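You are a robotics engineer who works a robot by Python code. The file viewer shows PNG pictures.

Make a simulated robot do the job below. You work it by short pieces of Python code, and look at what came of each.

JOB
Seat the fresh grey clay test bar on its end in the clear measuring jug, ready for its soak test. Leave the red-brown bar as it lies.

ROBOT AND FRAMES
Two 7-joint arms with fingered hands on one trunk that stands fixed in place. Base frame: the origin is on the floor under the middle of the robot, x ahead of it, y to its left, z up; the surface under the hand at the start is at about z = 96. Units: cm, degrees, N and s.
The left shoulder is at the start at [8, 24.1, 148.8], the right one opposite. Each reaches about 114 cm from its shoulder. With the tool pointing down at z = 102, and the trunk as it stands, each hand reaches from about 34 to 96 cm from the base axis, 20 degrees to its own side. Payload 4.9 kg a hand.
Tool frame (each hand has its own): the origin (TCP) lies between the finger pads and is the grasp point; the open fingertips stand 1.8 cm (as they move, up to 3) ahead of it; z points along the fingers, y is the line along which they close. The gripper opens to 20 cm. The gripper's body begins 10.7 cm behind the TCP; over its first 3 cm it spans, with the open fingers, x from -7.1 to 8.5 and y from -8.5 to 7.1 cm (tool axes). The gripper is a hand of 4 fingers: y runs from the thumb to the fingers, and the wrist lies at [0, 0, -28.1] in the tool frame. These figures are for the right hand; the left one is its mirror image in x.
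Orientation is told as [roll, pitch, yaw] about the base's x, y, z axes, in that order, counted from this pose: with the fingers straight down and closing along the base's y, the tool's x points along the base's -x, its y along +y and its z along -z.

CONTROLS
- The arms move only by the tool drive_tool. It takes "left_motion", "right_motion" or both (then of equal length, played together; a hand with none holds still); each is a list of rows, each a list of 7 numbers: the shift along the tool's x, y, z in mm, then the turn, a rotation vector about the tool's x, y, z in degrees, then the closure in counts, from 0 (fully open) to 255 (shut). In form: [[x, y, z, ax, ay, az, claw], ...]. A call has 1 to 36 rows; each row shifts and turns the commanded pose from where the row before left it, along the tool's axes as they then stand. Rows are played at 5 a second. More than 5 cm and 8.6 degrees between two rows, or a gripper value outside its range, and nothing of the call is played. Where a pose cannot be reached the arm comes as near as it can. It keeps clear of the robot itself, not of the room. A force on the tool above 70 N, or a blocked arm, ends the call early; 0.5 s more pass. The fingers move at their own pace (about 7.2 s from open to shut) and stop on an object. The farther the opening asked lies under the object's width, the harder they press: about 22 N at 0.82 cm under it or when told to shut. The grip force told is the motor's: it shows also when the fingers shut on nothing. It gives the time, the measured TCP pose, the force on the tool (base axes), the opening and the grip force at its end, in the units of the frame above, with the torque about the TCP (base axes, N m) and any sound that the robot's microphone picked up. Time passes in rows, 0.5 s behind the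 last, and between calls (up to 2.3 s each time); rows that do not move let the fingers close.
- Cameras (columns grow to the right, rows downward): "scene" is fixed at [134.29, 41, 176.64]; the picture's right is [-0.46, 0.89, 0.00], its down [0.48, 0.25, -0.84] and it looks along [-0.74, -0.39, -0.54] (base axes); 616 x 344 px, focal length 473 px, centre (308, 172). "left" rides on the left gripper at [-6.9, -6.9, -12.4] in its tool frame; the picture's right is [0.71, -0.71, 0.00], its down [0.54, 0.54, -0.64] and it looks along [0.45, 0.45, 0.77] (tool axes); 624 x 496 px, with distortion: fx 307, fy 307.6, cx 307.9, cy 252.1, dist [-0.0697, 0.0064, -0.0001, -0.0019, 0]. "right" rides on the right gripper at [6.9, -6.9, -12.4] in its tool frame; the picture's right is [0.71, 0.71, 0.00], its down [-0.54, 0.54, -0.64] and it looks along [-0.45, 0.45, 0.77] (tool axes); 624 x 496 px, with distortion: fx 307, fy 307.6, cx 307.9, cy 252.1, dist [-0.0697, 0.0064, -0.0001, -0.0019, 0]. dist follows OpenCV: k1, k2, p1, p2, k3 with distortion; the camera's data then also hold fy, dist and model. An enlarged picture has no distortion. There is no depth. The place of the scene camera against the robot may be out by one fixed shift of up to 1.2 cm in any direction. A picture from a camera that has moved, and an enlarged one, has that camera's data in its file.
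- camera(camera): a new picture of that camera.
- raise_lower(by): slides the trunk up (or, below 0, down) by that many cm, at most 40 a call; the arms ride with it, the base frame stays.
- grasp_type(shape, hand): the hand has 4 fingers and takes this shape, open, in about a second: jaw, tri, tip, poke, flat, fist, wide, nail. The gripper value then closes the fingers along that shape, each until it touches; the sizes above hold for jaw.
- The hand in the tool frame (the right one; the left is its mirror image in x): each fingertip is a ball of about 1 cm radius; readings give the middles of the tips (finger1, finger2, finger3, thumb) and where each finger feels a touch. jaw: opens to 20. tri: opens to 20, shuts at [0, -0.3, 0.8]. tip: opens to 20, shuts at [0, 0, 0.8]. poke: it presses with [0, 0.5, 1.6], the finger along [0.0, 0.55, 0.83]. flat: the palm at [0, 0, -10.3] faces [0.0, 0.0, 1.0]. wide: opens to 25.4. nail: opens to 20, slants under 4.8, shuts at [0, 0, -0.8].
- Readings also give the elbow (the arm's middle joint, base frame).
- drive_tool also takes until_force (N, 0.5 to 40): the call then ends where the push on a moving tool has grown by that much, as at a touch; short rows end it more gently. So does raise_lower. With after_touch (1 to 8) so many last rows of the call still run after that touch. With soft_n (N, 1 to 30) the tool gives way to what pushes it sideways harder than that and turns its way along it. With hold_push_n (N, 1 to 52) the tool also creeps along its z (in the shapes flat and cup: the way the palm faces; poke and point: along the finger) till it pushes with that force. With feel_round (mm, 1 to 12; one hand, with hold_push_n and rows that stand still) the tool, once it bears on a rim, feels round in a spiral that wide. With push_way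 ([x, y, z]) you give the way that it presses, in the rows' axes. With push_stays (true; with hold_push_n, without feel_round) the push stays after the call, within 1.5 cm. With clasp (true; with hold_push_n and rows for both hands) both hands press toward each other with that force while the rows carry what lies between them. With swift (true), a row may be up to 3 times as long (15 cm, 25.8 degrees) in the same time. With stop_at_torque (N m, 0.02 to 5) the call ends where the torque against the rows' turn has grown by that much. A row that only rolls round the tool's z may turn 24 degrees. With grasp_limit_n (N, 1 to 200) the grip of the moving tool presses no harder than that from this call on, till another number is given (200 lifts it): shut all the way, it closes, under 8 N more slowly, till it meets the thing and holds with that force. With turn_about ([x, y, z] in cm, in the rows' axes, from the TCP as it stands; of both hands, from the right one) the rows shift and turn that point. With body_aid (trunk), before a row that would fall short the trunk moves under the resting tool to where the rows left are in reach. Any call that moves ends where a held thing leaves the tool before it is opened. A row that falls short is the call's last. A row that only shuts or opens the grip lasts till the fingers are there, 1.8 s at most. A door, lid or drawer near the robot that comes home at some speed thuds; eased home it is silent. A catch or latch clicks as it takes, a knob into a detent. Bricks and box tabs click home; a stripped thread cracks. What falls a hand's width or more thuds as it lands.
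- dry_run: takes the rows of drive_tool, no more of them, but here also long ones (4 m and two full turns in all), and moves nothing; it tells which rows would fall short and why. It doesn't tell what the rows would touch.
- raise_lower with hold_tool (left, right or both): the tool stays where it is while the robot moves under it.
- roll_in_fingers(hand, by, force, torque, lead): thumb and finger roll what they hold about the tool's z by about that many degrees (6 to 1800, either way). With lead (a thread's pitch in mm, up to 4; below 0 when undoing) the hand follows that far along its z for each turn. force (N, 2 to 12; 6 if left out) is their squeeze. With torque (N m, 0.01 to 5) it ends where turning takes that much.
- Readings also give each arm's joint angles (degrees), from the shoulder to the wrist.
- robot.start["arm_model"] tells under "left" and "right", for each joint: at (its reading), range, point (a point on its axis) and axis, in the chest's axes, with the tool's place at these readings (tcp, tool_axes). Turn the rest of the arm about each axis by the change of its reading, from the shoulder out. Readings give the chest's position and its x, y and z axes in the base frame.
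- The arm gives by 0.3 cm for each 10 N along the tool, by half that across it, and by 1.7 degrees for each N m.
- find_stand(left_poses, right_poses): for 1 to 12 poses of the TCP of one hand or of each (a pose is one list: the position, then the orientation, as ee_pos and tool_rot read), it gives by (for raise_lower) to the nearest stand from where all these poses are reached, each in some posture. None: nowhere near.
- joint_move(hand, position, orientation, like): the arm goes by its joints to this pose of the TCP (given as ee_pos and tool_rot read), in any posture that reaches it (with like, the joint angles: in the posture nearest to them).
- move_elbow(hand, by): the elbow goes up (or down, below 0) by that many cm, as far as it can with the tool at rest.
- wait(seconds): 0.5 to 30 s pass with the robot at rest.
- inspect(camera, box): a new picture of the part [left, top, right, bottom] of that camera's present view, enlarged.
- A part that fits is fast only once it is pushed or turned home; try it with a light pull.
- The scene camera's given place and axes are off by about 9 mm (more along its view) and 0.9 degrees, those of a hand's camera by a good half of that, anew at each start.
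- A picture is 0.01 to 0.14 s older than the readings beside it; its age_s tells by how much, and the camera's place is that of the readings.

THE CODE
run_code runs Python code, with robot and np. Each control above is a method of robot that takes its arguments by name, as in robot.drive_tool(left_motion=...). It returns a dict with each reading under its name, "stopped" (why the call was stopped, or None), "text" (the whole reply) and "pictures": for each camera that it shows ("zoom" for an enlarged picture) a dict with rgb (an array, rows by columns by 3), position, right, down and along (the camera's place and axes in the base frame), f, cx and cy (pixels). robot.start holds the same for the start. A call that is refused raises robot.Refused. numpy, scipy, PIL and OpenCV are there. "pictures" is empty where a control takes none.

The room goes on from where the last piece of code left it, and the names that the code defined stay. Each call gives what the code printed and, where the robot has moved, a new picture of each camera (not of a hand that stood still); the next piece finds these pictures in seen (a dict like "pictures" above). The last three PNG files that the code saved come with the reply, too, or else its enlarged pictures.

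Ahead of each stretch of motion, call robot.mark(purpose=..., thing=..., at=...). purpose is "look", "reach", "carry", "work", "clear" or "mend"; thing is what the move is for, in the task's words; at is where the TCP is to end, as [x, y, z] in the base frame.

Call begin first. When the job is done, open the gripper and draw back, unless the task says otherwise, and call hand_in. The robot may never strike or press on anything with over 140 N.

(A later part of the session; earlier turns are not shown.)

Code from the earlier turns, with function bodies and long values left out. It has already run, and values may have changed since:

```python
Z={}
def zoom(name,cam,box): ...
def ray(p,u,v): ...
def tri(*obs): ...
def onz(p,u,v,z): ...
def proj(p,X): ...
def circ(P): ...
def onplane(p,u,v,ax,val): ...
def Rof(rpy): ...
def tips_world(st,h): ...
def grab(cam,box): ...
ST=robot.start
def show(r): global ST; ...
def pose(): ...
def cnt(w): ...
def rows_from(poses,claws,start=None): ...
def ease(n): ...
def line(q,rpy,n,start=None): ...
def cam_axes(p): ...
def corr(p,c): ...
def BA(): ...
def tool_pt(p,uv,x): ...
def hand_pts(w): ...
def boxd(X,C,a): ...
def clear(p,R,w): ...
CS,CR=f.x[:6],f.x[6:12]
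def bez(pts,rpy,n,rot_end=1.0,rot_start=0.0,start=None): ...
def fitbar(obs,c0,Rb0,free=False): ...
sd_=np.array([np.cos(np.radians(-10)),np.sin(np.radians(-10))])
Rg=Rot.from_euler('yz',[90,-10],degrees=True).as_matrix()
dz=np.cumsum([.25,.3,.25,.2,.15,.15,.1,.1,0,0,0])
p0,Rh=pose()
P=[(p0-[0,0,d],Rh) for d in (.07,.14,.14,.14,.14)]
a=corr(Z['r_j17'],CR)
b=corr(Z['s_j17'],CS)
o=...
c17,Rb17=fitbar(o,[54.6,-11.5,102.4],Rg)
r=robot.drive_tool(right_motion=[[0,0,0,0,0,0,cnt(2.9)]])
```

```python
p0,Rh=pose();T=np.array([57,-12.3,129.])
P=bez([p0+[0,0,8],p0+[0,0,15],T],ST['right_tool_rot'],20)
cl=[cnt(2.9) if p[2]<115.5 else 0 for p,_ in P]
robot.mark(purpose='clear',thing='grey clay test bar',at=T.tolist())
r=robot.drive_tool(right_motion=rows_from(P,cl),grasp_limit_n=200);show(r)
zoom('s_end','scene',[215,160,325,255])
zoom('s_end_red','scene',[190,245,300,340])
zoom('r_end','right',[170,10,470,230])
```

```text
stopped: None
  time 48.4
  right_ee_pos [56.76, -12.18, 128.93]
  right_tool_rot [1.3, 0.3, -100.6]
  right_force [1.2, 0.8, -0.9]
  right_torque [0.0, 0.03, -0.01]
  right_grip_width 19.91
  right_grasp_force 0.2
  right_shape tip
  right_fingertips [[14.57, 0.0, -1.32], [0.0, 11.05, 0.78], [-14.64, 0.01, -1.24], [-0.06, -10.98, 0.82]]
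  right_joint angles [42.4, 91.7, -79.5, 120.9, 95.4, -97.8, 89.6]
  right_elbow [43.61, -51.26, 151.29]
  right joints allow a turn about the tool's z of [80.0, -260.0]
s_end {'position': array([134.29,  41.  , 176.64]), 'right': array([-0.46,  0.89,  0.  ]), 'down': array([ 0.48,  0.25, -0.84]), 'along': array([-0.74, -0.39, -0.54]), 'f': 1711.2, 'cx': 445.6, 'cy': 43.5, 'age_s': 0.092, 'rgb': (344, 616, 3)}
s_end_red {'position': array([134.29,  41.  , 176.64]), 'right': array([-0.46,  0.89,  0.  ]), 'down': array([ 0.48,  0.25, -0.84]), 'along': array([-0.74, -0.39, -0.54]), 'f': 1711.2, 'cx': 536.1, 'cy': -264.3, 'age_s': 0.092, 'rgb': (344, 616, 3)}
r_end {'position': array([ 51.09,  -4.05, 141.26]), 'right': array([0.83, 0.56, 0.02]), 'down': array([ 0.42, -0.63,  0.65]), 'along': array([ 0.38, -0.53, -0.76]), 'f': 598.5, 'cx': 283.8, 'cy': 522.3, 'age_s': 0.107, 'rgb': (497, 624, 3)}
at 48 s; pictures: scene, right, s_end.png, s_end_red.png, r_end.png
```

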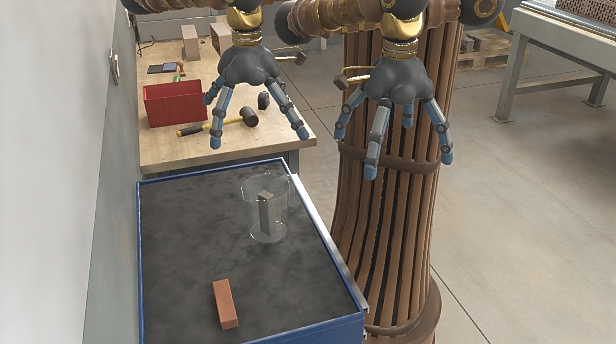

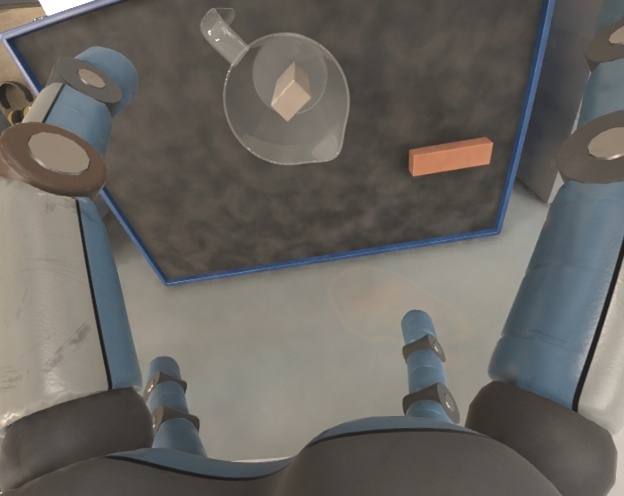

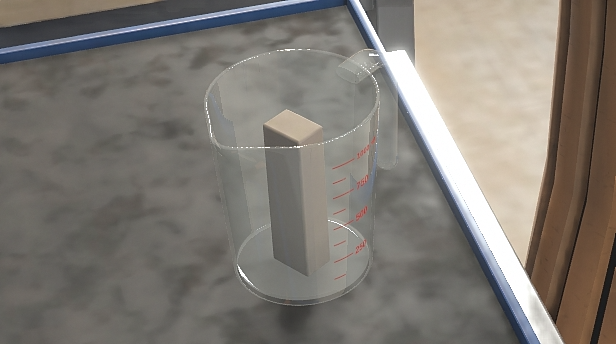

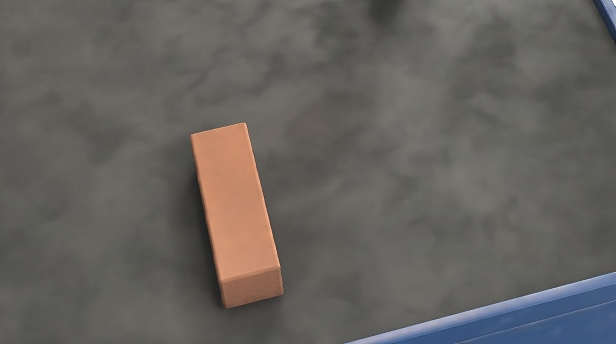

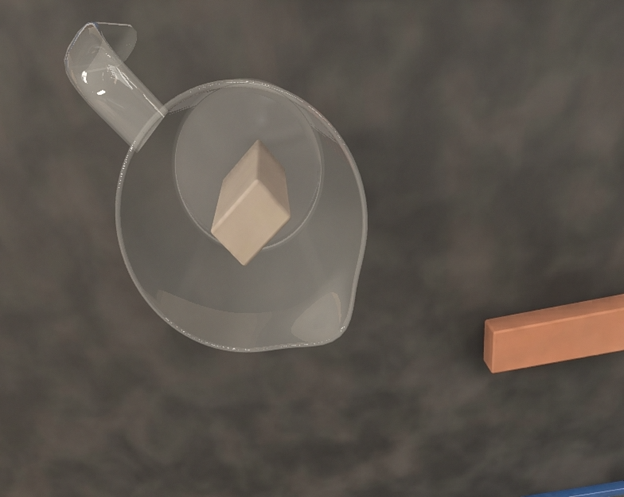

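Request:
hand_in()

```text
Handed in.
```

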